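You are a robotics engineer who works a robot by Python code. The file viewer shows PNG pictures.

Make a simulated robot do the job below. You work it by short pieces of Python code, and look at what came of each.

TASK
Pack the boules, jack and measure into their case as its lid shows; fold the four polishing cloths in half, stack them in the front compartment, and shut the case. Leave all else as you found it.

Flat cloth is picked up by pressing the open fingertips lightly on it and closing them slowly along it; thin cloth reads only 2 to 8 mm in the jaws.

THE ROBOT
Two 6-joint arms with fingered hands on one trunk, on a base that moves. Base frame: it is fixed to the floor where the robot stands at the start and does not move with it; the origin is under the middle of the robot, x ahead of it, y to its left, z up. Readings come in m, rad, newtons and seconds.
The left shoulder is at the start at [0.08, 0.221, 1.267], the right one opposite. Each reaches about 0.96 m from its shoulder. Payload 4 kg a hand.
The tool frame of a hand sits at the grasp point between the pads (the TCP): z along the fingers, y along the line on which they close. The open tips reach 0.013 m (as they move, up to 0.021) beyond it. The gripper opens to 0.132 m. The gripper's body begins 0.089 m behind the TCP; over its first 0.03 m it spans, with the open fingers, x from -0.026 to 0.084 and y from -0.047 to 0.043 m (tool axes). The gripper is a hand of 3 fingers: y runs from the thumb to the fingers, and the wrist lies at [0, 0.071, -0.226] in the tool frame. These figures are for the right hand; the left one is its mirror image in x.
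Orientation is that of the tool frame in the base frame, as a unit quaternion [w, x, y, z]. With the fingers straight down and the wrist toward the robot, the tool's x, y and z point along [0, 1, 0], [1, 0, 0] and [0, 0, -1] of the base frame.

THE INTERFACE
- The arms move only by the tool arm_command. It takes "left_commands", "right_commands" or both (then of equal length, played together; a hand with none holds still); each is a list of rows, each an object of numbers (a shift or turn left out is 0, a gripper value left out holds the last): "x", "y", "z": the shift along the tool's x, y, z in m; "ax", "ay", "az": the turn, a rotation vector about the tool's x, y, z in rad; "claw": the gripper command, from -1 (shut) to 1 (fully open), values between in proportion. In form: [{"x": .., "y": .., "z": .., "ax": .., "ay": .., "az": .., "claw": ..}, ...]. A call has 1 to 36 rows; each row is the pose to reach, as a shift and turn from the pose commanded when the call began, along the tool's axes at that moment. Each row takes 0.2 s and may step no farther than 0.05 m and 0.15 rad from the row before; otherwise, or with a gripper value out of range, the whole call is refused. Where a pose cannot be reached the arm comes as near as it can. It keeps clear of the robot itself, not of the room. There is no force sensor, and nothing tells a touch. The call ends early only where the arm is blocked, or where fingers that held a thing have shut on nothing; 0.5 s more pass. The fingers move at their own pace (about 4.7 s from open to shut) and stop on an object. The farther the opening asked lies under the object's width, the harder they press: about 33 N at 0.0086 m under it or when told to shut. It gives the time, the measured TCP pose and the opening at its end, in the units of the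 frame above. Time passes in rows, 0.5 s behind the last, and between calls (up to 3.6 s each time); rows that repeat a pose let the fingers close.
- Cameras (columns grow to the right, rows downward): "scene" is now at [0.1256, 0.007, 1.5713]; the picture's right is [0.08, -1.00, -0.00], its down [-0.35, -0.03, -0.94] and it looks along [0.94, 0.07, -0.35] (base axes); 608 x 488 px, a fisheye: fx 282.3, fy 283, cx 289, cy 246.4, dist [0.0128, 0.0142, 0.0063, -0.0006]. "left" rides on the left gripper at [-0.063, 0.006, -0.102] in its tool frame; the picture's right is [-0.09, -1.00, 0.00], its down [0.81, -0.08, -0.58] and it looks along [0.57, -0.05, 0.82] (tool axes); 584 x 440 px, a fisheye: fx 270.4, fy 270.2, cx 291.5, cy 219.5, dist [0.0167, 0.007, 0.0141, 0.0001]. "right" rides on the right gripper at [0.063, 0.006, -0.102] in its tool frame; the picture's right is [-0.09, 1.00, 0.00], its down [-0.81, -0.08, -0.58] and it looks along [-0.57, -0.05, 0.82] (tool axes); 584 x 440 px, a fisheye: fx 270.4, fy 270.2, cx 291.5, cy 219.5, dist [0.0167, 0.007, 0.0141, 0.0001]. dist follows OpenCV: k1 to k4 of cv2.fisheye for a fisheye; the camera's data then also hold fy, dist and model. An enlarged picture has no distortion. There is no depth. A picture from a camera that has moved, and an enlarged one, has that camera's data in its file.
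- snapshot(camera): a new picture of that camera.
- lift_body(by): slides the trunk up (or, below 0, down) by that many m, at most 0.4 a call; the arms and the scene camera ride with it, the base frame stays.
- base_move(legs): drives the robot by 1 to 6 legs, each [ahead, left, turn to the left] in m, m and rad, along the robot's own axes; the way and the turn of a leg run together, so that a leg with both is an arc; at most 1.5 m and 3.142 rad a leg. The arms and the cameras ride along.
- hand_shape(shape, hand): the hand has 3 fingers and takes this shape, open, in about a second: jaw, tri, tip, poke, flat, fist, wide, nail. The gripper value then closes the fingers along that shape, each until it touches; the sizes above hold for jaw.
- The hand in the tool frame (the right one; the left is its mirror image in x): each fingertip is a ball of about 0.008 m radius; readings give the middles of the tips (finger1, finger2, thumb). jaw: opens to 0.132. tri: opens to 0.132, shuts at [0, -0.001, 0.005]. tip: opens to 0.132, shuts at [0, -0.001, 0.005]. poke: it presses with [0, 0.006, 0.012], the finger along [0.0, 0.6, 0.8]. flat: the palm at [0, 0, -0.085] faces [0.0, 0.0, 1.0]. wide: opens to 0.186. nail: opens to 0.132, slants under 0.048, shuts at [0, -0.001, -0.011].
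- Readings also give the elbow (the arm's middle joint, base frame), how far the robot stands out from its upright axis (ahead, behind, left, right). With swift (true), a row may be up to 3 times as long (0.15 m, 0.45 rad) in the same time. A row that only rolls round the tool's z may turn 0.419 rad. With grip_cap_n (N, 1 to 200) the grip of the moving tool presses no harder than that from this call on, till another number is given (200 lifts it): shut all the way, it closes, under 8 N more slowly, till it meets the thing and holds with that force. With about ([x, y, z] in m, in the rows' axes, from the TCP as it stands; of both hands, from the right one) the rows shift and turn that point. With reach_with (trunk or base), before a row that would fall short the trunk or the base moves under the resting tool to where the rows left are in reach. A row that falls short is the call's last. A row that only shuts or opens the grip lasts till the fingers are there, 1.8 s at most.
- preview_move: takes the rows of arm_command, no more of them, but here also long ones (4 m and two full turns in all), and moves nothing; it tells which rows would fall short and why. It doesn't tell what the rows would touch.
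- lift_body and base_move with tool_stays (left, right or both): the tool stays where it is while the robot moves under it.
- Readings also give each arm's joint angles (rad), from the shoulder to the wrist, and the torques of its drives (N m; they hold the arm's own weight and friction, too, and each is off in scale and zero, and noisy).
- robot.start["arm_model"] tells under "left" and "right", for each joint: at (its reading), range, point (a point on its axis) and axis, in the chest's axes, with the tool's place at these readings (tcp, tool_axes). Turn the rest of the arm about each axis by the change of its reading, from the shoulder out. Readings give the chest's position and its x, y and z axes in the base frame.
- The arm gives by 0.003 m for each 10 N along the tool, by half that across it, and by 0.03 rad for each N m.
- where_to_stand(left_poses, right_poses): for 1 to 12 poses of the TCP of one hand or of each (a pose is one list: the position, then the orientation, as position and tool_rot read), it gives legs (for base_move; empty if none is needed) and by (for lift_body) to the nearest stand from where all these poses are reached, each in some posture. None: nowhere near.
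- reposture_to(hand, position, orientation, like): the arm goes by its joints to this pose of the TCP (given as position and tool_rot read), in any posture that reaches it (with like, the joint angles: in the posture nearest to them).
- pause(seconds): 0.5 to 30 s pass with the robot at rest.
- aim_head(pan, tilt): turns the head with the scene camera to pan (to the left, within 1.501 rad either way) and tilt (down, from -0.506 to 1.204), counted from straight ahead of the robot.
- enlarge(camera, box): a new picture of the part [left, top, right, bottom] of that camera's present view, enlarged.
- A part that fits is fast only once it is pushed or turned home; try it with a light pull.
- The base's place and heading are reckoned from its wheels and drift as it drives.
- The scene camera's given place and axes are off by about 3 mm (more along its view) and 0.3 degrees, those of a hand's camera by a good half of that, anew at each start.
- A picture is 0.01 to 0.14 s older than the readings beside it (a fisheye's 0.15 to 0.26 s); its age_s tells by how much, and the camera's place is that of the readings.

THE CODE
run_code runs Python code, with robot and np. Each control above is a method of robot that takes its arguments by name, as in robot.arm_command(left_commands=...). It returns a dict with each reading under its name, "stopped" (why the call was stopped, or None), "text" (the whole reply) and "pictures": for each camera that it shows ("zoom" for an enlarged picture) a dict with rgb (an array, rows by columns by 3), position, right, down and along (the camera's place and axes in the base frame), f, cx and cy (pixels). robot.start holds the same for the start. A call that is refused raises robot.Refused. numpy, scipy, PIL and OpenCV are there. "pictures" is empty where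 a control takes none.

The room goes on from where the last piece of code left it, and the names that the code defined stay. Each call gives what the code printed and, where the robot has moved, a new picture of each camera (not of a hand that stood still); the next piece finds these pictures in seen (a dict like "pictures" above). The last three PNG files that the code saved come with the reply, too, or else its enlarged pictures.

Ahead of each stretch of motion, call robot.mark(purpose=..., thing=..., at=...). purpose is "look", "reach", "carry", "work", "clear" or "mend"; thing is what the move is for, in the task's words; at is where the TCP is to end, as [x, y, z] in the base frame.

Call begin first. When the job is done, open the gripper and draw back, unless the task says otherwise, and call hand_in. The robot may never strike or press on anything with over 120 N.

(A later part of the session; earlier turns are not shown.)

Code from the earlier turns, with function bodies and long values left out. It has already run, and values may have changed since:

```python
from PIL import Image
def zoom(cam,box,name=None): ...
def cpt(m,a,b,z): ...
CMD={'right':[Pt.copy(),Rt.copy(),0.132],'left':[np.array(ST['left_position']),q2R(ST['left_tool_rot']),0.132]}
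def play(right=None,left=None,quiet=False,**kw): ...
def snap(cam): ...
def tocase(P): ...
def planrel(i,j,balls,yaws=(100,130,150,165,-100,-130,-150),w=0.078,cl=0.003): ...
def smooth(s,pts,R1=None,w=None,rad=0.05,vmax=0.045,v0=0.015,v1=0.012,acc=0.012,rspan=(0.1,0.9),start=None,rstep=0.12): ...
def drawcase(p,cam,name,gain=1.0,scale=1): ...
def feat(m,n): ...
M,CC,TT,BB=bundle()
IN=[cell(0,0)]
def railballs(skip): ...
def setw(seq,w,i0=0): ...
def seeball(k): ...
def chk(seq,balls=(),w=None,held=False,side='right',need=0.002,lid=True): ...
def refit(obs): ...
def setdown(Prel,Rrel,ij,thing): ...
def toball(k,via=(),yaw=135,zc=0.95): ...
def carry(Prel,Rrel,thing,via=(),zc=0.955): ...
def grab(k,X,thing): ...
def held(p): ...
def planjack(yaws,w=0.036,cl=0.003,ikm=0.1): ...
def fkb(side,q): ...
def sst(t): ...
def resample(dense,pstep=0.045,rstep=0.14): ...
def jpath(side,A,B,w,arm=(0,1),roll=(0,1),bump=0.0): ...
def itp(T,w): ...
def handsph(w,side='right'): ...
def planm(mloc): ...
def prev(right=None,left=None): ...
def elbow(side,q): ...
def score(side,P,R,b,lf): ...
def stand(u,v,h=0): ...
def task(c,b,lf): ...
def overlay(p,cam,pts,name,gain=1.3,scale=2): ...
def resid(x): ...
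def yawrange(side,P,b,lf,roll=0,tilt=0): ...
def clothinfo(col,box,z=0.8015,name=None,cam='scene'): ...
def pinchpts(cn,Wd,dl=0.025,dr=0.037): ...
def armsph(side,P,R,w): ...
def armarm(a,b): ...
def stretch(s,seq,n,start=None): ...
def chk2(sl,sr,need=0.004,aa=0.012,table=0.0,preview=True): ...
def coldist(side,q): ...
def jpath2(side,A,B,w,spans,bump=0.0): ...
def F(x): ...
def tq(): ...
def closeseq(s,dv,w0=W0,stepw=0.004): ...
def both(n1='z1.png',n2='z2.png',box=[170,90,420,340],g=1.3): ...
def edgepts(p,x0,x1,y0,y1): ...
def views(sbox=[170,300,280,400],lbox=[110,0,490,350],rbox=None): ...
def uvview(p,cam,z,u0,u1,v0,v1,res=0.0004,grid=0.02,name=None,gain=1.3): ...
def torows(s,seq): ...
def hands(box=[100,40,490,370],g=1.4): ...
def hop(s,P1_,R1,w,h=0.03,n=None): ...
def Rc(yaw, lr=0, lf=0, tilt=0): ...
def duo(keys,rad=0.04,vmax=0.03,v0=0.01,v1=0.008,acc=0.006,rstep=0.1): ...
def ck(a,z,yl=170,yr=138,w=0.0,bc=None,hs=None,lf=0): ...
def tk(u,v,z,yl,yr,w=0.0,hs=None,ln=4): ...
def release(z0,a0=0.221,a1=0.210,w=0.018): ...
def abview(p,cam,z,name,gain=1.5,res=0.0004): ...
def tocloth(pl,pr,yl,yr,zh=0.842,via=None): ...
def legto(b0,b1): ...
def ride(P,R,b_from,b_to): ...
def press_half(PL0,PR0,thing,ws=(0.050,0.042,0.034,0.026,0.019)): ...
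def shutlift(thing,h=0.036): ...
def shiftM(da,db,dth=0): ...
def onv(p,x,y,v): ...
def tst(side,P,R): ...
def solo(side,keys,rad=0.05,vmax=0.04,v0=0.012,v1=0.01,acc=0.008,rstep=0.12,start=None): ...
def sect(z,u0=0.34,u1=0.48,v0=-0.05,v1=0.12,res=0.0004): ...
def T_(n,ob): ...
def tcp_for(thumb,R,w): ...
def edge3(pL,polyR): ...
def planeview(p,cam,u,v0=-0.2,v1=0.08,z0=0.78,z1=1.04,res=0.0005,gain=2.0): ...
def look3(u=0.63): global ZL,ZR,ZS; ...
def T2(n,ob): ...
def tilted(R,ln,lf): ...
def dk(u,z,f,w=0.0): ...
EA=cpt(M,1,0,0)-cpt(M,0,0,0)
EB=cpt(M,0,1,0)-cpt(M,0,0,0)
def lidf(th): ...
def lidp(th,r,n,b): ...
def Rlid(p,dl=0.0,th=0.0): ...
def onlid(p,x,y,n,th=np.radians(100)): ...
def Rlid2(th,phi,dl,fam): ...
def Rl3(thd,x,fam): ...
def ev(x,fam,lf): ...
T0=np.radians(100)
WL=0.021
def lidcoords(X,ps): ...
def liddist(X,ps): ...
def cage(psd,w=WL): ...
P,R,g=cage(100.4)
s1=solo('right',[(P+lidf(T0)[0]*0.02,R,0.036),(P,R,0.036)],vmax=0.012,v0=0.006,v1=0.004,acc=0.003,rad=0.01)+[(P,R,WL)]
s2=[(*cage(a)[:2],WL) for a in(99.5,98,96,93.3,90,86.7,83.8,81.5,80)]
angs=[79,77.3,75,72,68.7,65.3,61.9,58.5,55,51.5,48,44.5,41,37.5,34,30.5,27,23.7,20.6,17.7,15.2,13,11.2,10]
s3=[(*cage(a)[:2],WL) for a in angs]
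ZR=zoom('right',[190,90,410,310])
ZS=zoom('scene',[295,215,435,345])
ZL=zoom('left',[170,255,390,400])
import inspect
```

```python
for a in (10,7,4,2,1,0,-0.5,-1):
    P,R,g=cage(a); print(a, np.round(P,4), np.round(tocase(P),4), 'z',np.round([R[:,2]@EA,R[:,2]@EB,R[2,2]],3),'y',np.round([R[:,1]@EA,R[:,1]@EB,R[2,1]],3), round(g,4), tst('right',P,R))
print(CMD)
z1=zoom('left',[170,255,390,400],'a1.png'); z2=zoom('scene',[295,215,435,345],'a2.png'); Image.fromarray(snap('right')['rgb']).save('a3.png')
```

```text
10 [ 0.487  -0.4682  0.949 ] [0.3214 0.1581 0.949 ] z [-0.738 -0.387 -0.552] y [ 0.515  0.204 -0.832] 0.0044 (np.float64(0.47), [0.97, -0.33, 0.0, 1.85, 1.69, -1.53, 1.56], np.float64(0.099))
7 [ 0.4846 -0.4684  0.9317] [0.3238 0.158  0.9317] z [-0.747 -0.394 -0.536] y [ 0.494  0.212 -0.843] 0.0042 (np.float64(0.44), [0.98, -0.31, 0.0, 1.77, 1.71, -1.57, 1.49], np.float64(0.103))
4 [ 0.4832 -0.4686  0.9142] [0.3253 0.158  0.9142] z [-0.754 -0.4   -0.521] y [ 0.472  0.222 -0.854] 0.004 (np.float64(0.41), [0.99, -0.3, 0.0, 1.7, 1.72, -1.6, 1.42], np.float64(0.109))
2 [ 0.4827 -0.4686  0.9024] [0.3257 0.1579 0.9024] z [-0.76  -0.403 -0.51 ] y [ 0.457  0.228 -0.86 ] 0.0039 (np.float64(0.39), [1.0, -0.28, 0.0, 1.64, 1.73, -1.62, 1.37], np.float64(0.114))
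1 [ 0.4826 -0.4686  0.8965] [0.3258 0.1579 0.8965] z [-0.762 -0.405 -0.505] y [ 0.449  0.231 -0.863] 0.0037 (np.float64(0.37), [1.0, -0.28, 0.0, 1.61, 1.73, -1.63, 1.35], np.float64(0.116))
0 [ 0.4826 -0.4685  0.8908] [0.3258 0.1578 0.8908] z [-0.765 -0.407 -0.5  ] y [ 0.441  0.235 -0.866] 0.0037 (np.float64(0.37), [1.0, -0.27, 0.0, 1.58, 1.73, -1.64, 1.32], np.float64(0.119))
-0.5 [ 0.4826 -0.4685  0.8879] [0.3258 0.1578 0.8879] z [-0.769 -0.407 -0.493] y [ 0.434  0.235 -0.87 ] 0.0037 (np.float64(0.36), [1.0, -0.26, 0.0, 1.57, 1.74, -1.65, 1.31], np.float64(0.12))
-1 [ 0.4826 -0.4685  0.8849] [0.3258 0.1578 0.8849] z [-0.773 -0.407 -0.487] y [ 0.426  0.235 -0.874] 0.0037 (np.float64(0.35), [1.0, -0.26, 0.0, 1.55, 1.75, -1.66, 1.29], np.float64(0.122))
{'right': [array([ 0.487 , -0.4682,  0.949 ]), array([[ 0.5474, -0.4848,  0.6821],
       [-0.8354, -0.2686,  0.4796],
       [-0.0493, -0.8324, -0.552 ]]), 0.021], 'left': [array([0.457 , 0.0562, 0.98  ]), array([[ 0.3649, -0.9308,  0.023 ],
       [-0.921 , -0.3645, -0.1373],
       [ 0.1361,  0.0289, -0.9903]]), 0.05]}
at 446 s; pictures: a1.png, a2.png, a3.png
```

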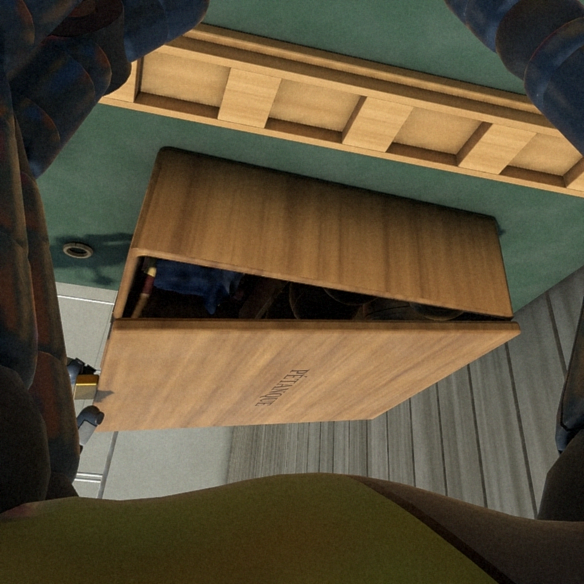

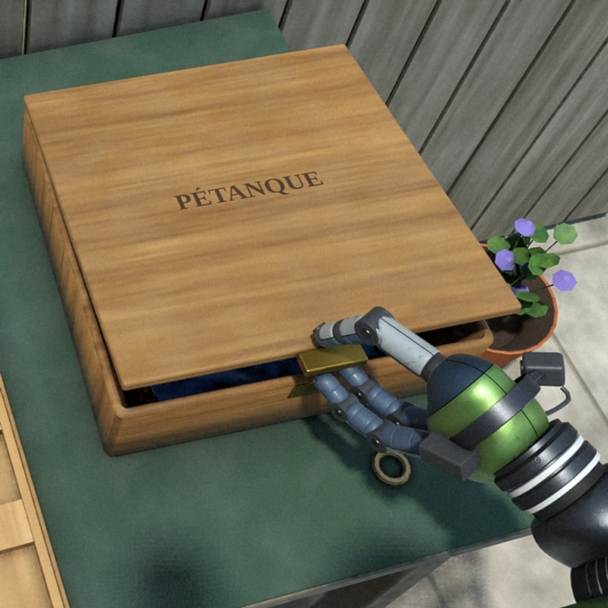

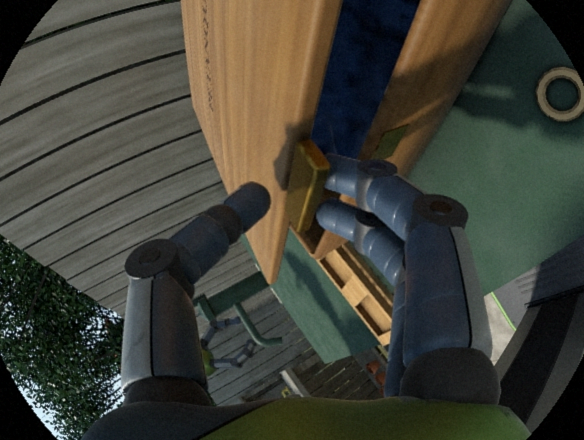

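```python
s=[(*cage(a)[:2],WL) for a in (8.6,7,5.4,4,2.8,1.8,1.0,0.5)]
robot.mark(purpose="work",thing="case lid",at=[float(x) for x in s[-1][0]])
r=play(right=s)
print(r['right_joint torques'] if 'right_joint torques' in r else [k for k in r.keys()])
z1=zoom('left',[170,255,390,400],'a1.png'); z2=zoom('scene',[295,215,435,345],'a2.png'); z3=zoom('right',[230,100,430,280],'a3.png')
```

```text
right t 448.7 pos [0.4828, -0.4678, 0.8942] err mm [0.2 0.7 0.5] ang [-0.001 -0.    -0.002] w 0.0222 q [1.005, -0.272, 0.0, 1.602, 1.731, -1.639, 1.339] chest z 1.4367
[1.75, 3.3, 1.63, 6.88, 1.13, -0.48, 0.06]
at 449 s; pictures: scene, right, a1.png, a2.png, a3.png
```

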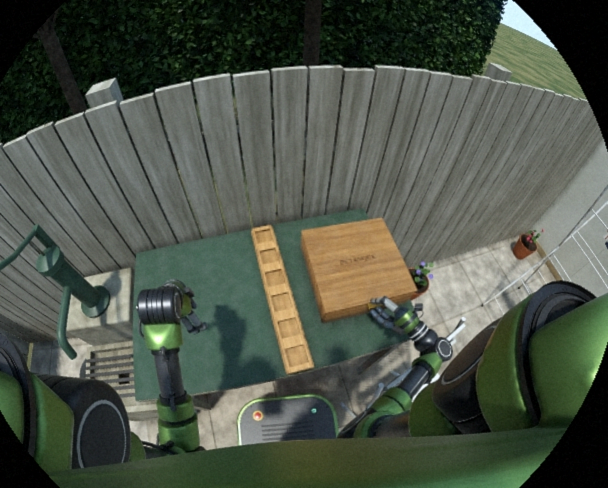

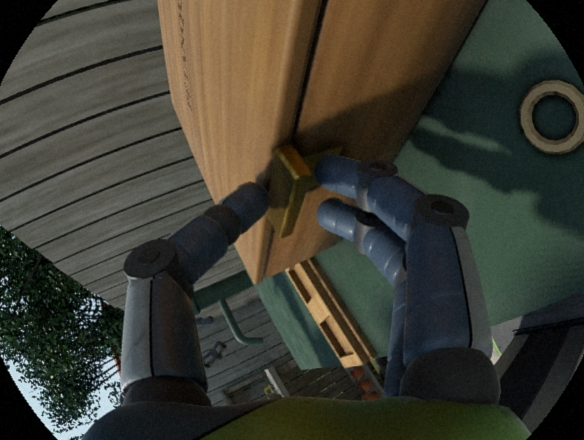

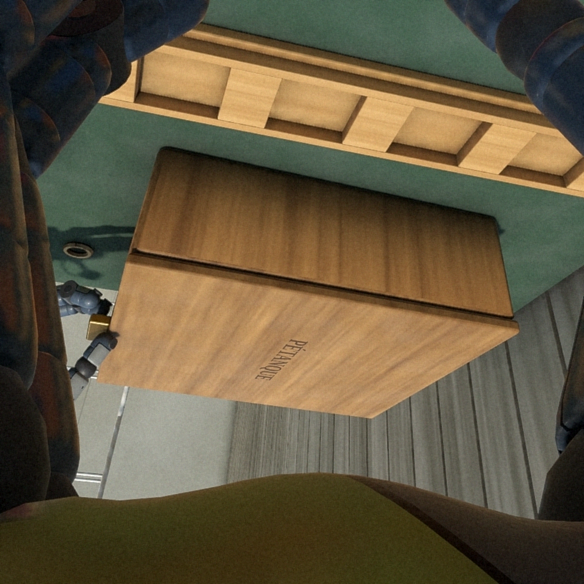

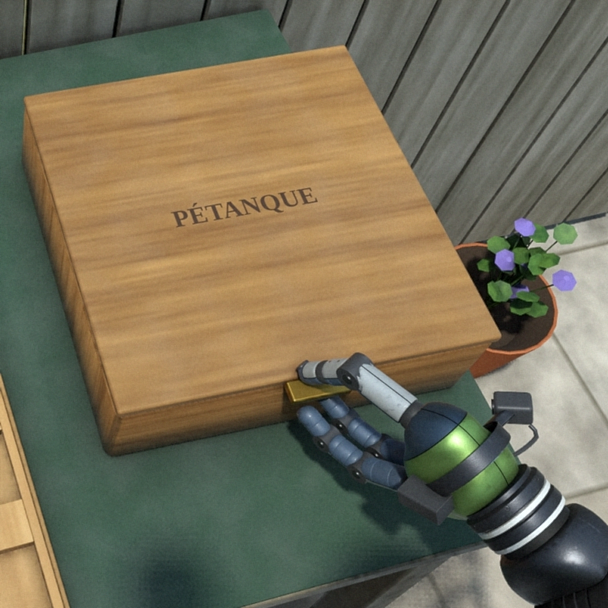

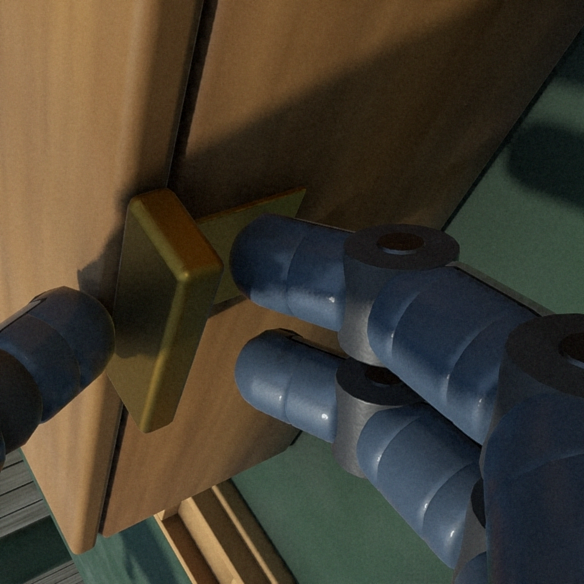

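```python
A=zoom('left',[205,295,265,355],'a1.png'); B=zoom('left',[325,320,385,380],'a2.png'); C0=zoom('right',[260,0,360,100],'a3.png')
seam0=(A,B,C0)
print(r['text'])
```

```text
t: 448.7
left_position: [0.4568, 0.0579, 0.98]
left_tool_rot: [0.049, 0.825, -0.561, 0.051]
left_grip_width: 0.0487
left_shape: jaw
left_fingertips: [[-0.0116, 0.0326, 0.0062], [0.0123, 0.0331, 0.0063], [0.0, -0.034, 0.0035]]
left_joint angles: [0.01, -0.288, 0.0, 2.386, -0.108, -1.419, -2.772]
left_joint torques: [0.08, 3.34, 0.08, 7.17, -0.06, 0.49, 0.04]
left_elbow: [0.069, 0.052, 1.066]
right_position: [0.4828, -0.4678, 0.8942]
right_tool_rot: [-0.443, 0.77, -0.398, 0.228]
right_grip_width: 0.0222
right_shape: jaw
right_fingertips: [[0.0125, 0.0183, 0.0047], [-0.0116, 0.018, 0.0049], [0.0004, -0.0197, 0.0045]]
right_joint angles: [1.005, -0.272, 0.0, 1.602, 1.731, -1.639, 1.339]
right_joint torques: [1.75, 3.3, 1.63, 6.88, 1.13, -0.48, 0.06]
right_elbow: [0.114, -0.333, 1.065]
right joints allow a turn about the tool's z of: [0.698, -0.698]
trunk travel left (down, up): [-0.689, 0.151]
robot x, y, heading: [0.0665, -0.1678, 0.018]
stands out: [0.47, 0.29, 0.32, 0.5]
chest position: [0.0659, -0.1681, 1.4367]
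chest axes: [[0.9997, 0.0248, -0.0009], [-0.0248, 0.9997, 0.0001], [0.0009, -0.0001, 1.0]]
head pan, tilt: [-0.101, 0.949]
at 449 s; pictures: a1.png, a2.png, a3.png
```

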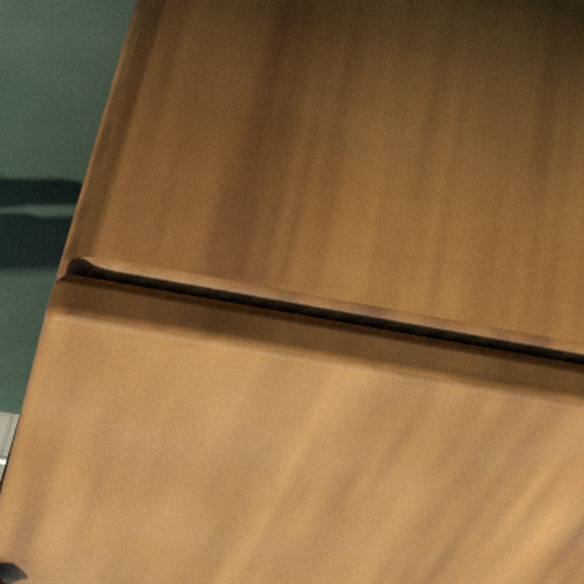

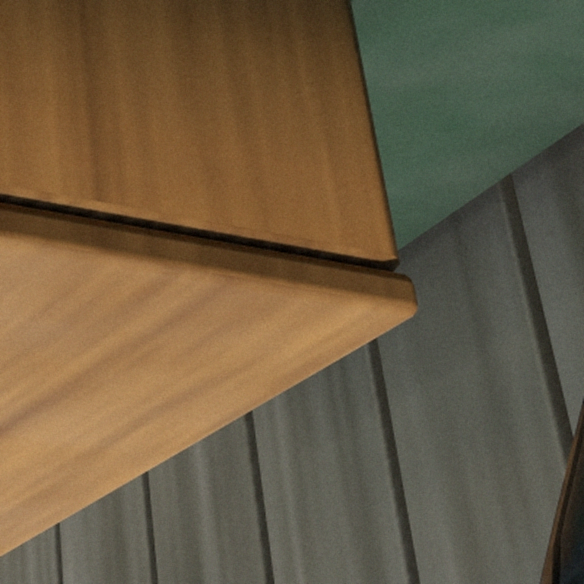

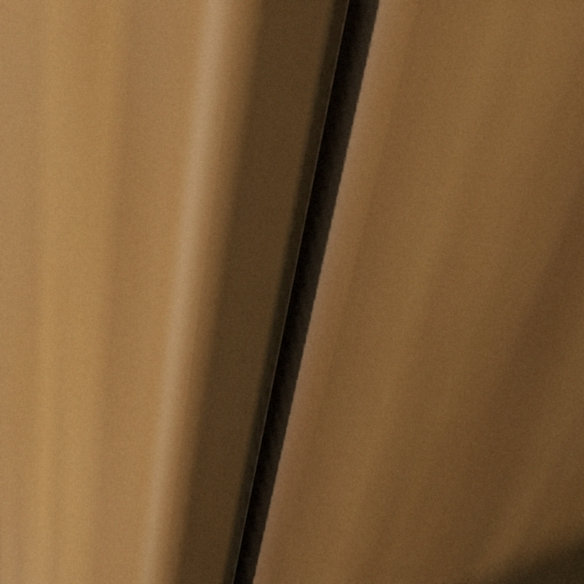

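```python
P0,R0c,_=CMD['right']
s=[(P0+np.array([0,0,-d]),R0c,WL) for d in (0.003,0.0065)]
robot.mark(purpose="work",thing="case lid",at=[float(x) for x in s[-1][0]])
r=play(right=s)
print(r['right_joint torques'], r['right_fingertips'])
A=zoom('left',[205,295,265,355],'a1.png'); B=zoom('left',[325,320,385,380]); z3=zoom('right',[230,100,430,280],'a3.png')
Image.fromarray(np.hstack([seam0[0]['rgb'][200:400],A['rgb'][200:400]])).save('a2.png')
```

```text
right t 449.8 pos [0.4814, -0.4689, 0.8903] err mm [-1.2 -0.4  3.1] ang [ 0.008  0.001 -0.002] w 0.022 q [1.011, -0.265, 0.0, 1.578, 1.737, -1.648, 1.321] chest z 1.4368
[1.82, 1.9, 1.45, 4.5, -0.41, -0.08, 0.15] [[0.0125, 0.0183, 0.0047], [-0.0116, 0.018, 0.0049], [-0.0011, -0.0228, 0.0051]]
at 450 s; pictures: scene, right, a1.png, a3.png, a2.png
```

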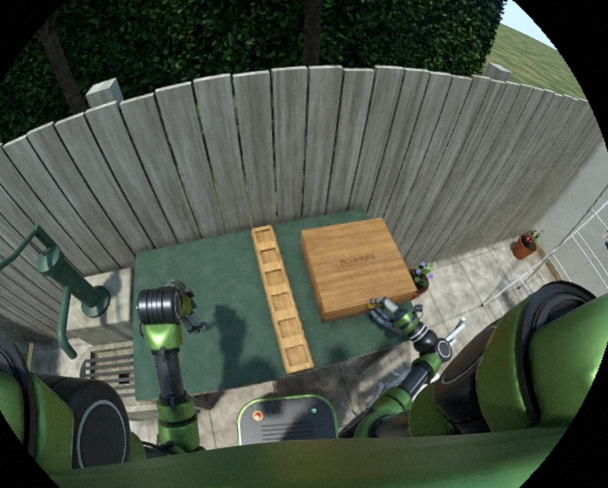

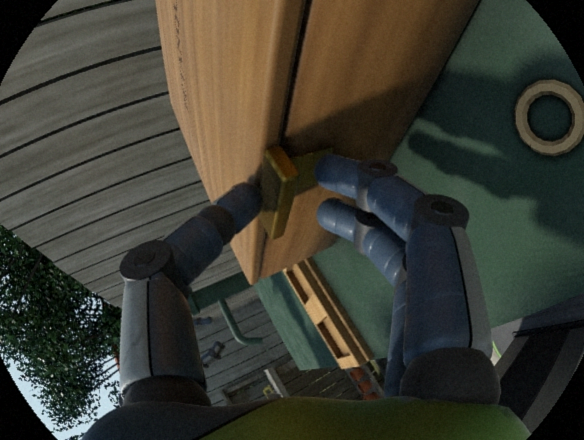

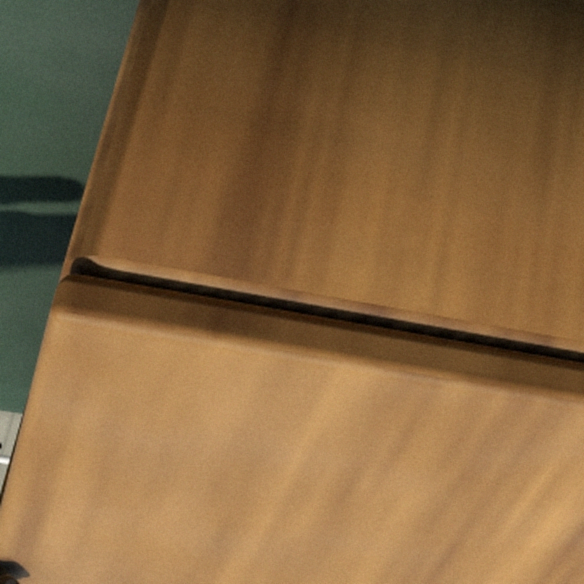

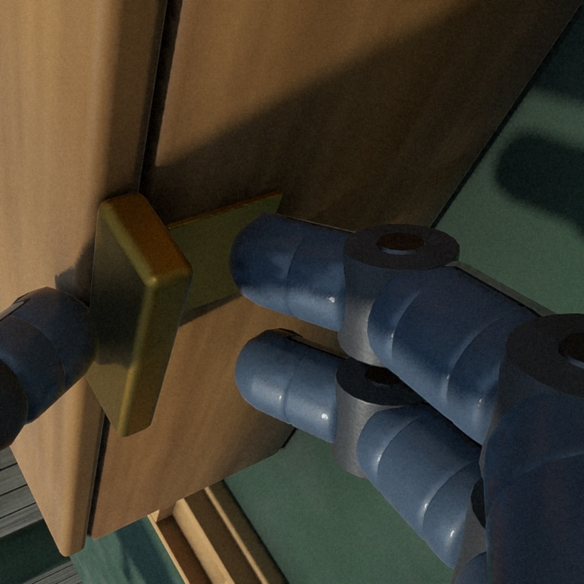

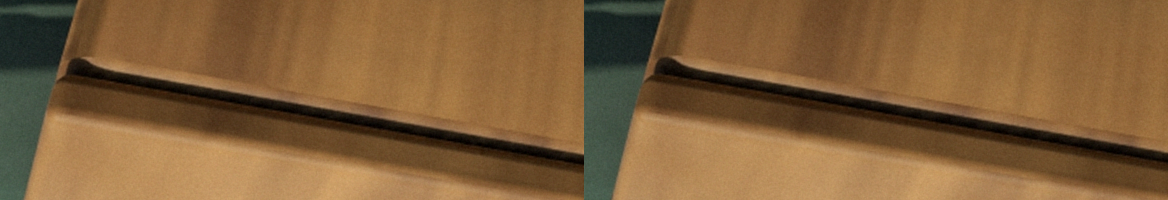

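```python
import cv2
def proj_p(p,X):
    d=np.atleast_2d(X)-np.array(p['position']); 
    x=d@np.array(p['right']); y=d@np.array(p['down']); z=d@np.array(p['along'])
    return np.stack([p['cx']+p['f']*x/z,p['cy']+p['f']*y/z],1)
Z=zoom('left',[205,290,375,375])
print(M, Z['rgb'].shape)
# which side faces the left camera
print('cam in case coords',tocase(np.array(Z['position'])))
aa=np.arange(-0.03,0.335,0.0004); zz=np.arange(0.915,0.79,-0.0002)
out=[]
for bb in (-0.012,):
    X=np.array([[cpt(M,a,bb,z) for a in aa] for z in zz]).reshape(-1,3)
    uv=proj_p(Z,X).reshape(len(zz),len(aa),2).astype(np.float32)
    im=cv2.remap(Z['rgb'],uv[...,0],uv[...,1],cv2.INTER_CUBIC); out.append(im)
Image.fromarray(np.vstack(out)).save('a1.png')
g=out[0].astype(float).mean(2)
for a in (0.01,0.05,0.1,0.15,0.2,0.25,0.29):
    j=np.argmin(abs(aa-a)); col=g[:,j-12:j+12].mean(1); i=np.argmin(col[:250]); 
    thr=(col[i]+np.median(col[i-30:i-12]))/2
    k=np.where(col[max(0,i-25):i+25]<thr)[0]
    dcol=np.gradient(col); it=np.argmin(dcol[:i-20]); 
    bot=np.argmin(col[450:])+450
    print(a,'seam z',round(zz[i],4),'width mm',round(len(k)*0.2,1),'lid top',round(zz[it],4),'bottom',round(zz[bot],4))
```

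```text
{'X0': np.float64(0.7852804634379897), 'Y0': np.float64(-0.269866757487877), 'th': np.float64(0.1297122168096247), 'p': np.float64(0.08482746899074284), 't': np.float64(0.007143046514845303), 'W': np.float64(0.3063476138221939), 'D': np.float64(0.3056518587321642), 'zf': np.float64(0.8065999629317315), 'zd': np.float64(0.8294653189699902), 'zm': np.float64(0.8434644233920642), 'zr': np.float64(0.8873157009776168), 'aj': np.float64(0.054414947454733346), 'am': np.float64(0.16565157241578893), 'tw': np.float64(0.005832396968042594), 'zt': np.float64(0.7994355230196979), 'zb': np.float64(0.8423095388108114), 'rb': np.float64(0.03607939297910869)} (584, 584, 3)
cam in case coords [ 0.3067 -0.441   1.0734]
0.01 seam z 0.8928 width mm 3.0 lid top 0.9002 bottom 0.8046
0.05 seam z 0.893 width mm 3.0 lid top 0.9004 bottom 0.8048
0.1 seam z 0.8932 width mm 3.0 lid top 0.9006 bottom 0.8052
0.15 seam z 0.8936 width mm 3.0 lid top 0.901 bottom 0.8054
0.2 seam z 0.894 width mm 2.4 lid top 0.9012 bottom 0.8058
0.25 seam z 0.8942 width mm 3.2 lid top 0.9026 bottom 0.806
0.29 seam z 0.8942 width mm 3.0 lid top 0.9018 bottom 0.8062
at 450 s; pictures: a1.png
```

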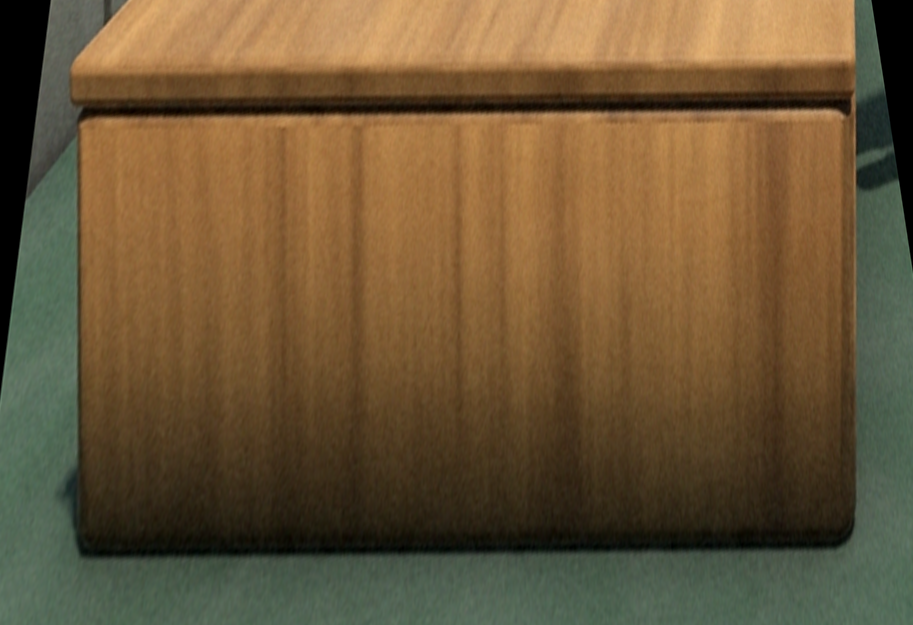

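```python
P0,R0c,_=CMD['right']; ez=np.array([0,0,1.])
for da,db,dz in ((0.025,0.008,0.006),(0.06,0.04,0.03),(0.08,0.06,0.08),(0.09,0.08,0.13),(0.07,0.06,0.15),(0.08,0.10,0.12),(0.10,0.05,0.12)):
    P=P0+da*EA+db*EB+dz*ez; print(da,db,dz,np.round(P,3),tst('right',P,R0c))
def test(seq):
    prevk=[CMD['right']]+list(seq)
    for (Pa,Ra,wa),(Pb,Rb,wb) in zip(prevk[:-1],prevk[1:]):
        o=[]
        for w in (WL,wb):
            S=handsph(w); X=Pb+S[:,:3]@Rb.T; d=liddist(X,np.radians(0.6))-S[:,3]; f=S[:,1]>0
            o+= [d[f].min(),d[~f].min()]
        print(np.round(tocase(Pb),3),round(wb,3),np.round(o,4),'table',round((X[:,2]-S[:,3]).min()-0.8,3),tst('right',Pb,Rb)[::2])
keys=[(P0+0.004*EA+0.005*ez,R0c,0.035),(P0+0.032*EA+0.012*EB+0.008*ez,R0c,0.055),(P0+0.075*EA+0.06*EB+0.06*ez,R0c,0.08),(P0+0.085*EA+0.08*EB+0.13*ez,R0c,0.10)]
sq=solo('right',keys,rad=0.02,vmax=0.035,v0=0.006)
test(sq)
```

```text
0.025 0.008 0.006 [ 0.459 -0.48   0.893] (np.float64(0.27), [1.1, -0.28, 0.0, 1.6, 1.71, -1.73, 1.35], np.float64(0.119))
0.06 0.04 0.03 [ 0.428 -0.516  0.917] (np.float64(0.13), [1.26, -0.25, 0.0, 1.65, 1.7, -1.88, 1.45], np.float64(0.135))
0.08 0.06 0.08 [ 0.411 -0.538  0.967] (np.float64(0.07), [1.34, -0.23, 0.0, 1.78, 1.75, -1.93, 1.62], np.float64(0.142))
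0.09 0.08 0.13 [ 0.404 -0.56   1.017] (np.float64(0.07), [1.38, -0.19, 0.0, 1.89, 1.81, -1.94, 1.79], np.float64(0.154))
0.07 0.06 0.15 [ 0.421 -0.537  1.037] (np.float64(0.15), [1.31, -0.23, 0.0, 1.99, 1.81, -1.86, 1.82], np.float64(0.14))
0.08 0.1 0.12 [ 0.416 -0.578  1.007] (np.float64(0.08), [1.35, -0.13, 0.0, 1.81, 1.8, -1.92, 1.75], np.float64(0.168))
0.1 0.05 0.12 [ 0.39  -0.531  1.007] (np.float64(0.03), [1.41, -0.27, 0.0, 1.93, 1.8, -1.98, 1.75], np.float64(0.136))
[0.335 0.16  0.892] 0.055 [0.0059 0.0048 0.022  0.0166] table 0.048 (np.float64(0.33), np.float64(0.118))
[0.353 0.168 0.896] 0.055 [0.0139 0.0108 0.0288 0.023 ] table 0.052 (np.float64(0.26), np.float64(0.12))
[0.37  0.184 0.91 ] 0.08 [0.0313 0.0326 0.0501 0.0496] table 0.058 (np.float64(0.19), np.float64(0.126))
[0.388 0.203 0.931] 0.08 [0.0584 0.0615 0.0703 0.0755] table 0.079 (np.float64(0.12), np.float64(0.136))
[0.402 0.22  0.957] 0.1 [0.0867 0.0937 0.0949 0.1126] table 0.096 (np.float64(0.08), np.float64(0.144))
[0.406 0.228 0.984] 0.1 [0.1051 0.1202 0.1046 0.141 ] table 0.123 (np.float64(0.08), np.float64(0.148))
[0.409 0.234 1.004] 0.1 [0.1205 0.1391 0.115  0.1609] table 0.144 (np.float64(0.08), np.float64(0.151))
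[0.411 0.238 1.017] 0.1 [0.131  0.1509 0.1229 0.1736] table 0.157 (np.float64(0.08), np.float64(0.154))
at 450 s; pictures: none, as the robot has not moved
```

```python
keys=[(P0+0.004*EA+0.005*ez,R0c,0.035),(P0+0.032*EA+0.012*EB+0.008*ez,R0c,0.055),(P0+0.062*EA+0.055*EB+0.06*ez,R0c,0.08),(P0+0.068*EA+0.075*EB+0.14*ez,R0c,0.10)]
sq=solo('right',keys,rad=0.02,vmax=0.035,v0=0.006)
test(sq)
robot.mark(purpose="clear",thing="case lid",at=[float(x) for x in sq[-1][0]])
r=play(right=sq)
Z=zoom('left',[205,290,375,375]); im=cv2.remap(Z['rgb'],*[proj_p(Z,np.array([[cpt(M,a,-0.012,z) for a in aa] for z in zz]).reshape(-1,3)).reshape(len(zz),len(aa),2).astype(np.float32)[...,k] for k in (0,1)],cv2.INTER_CUBIC); Image.fromarray(im).save('a1.png')
z2=zoom('scene',[280,195,460,375],'a2.png'); z3=zoom('scene',[110,180,440,420],'a3.png')
```

```text
[0.335 0.16  0.892] 0.055 [0.0059 0.0048 0.022  0.0166] table 0.048 (np.float64(0.33), np.float64(0.118))
[0.352 0.168 0.896] 0.055 [0.0137 0.0109 0.0285 0.0232] table 0.052 (np.float64(0.26), np.float64(0.12))
[0.368 0.184 0.912] 0.08 [0.0292 0.0328 0.0474 0.0513] table 0.06 (np.float64(0.2), np.float64(0.126))
[0.381 0.204 0.936] 0.08 [0.0553 0.0616 0.0653 0.078 ] table 0.084 (np.float64(0.15), np.float64(0.135))
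[0.389 0.217 0.966] 0.1 [0.0806 0.0937 0.0837 0.1171] table 0.105 (np.float64(0.13), np.float64(0.142))
[0.391 0.224 0.994] 0.1 [0.1005 0.1206 0.0945 0.1448] table 0.133 (np.float64(0.13), np.float64(0.145))
[0.393 0.23  1.014] 0.1 [0.1171 0.1394 0.1062 0.1648] table 0.153 (np.float64(0.14), np.float64(0.148))
[0.394 0.233 1.027] 0.1 [0.1283 0.1516 0.1148 0.1777] table 0.167 (np.float64(0.14), np.float64(0.151))
right t 452.0 pos [0.4252, -0.5513, 1.0271] err mm [ 0.3  0.4 -0.1] ang [-0.003 -0.002 -0.001] w 0.1003 q [1.312, -0.19, 0.0, 1.925, 1.803, -1.868, 1.801] chest z 1.4367
at 452 s; pictures: scene, right, a1.png, a2.png, a3.png
```

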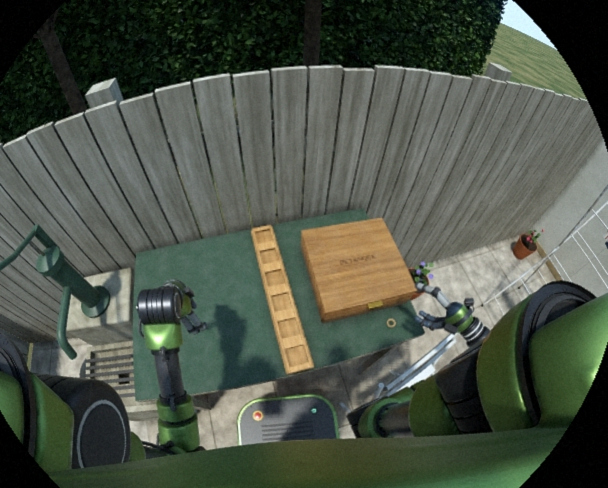

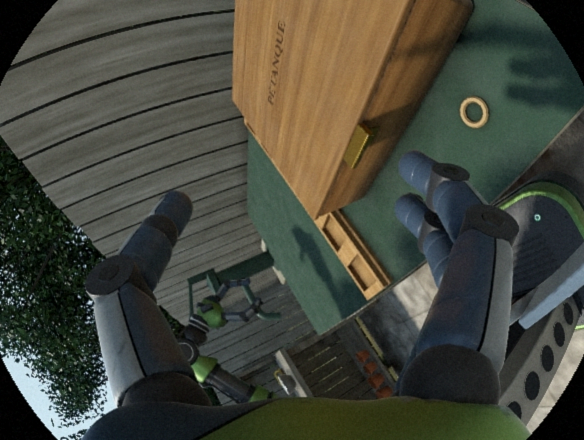

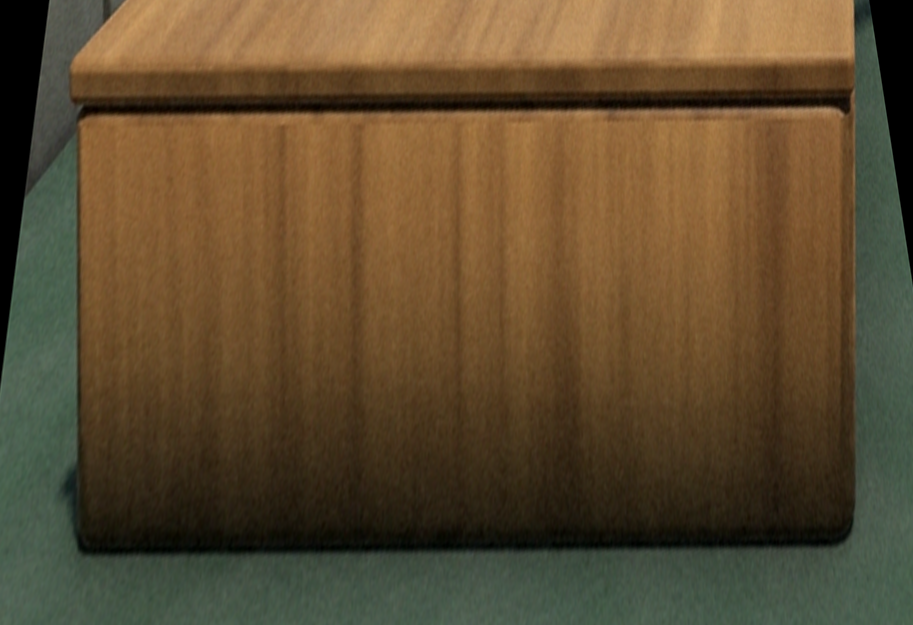

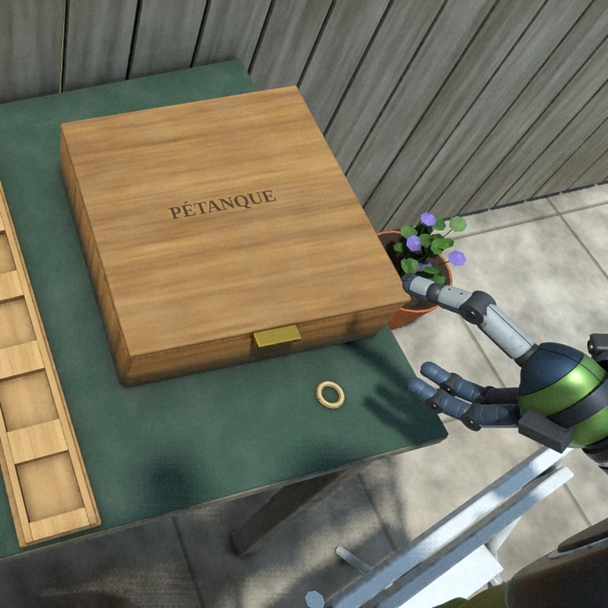

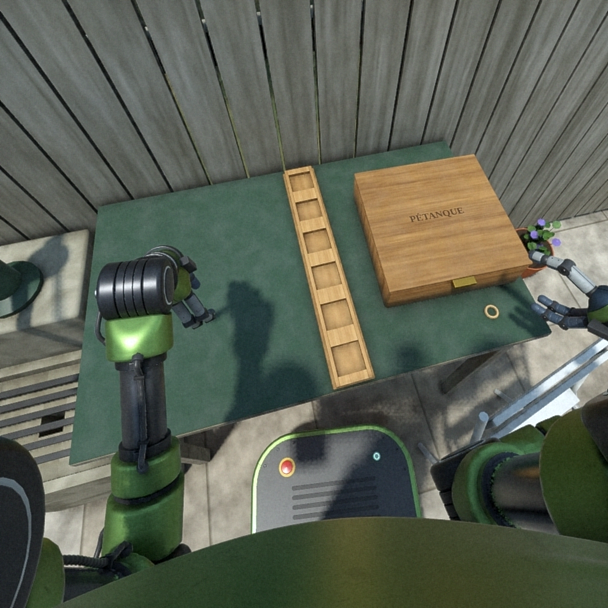

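Request:
hand_in()

```text
Handed in.
```

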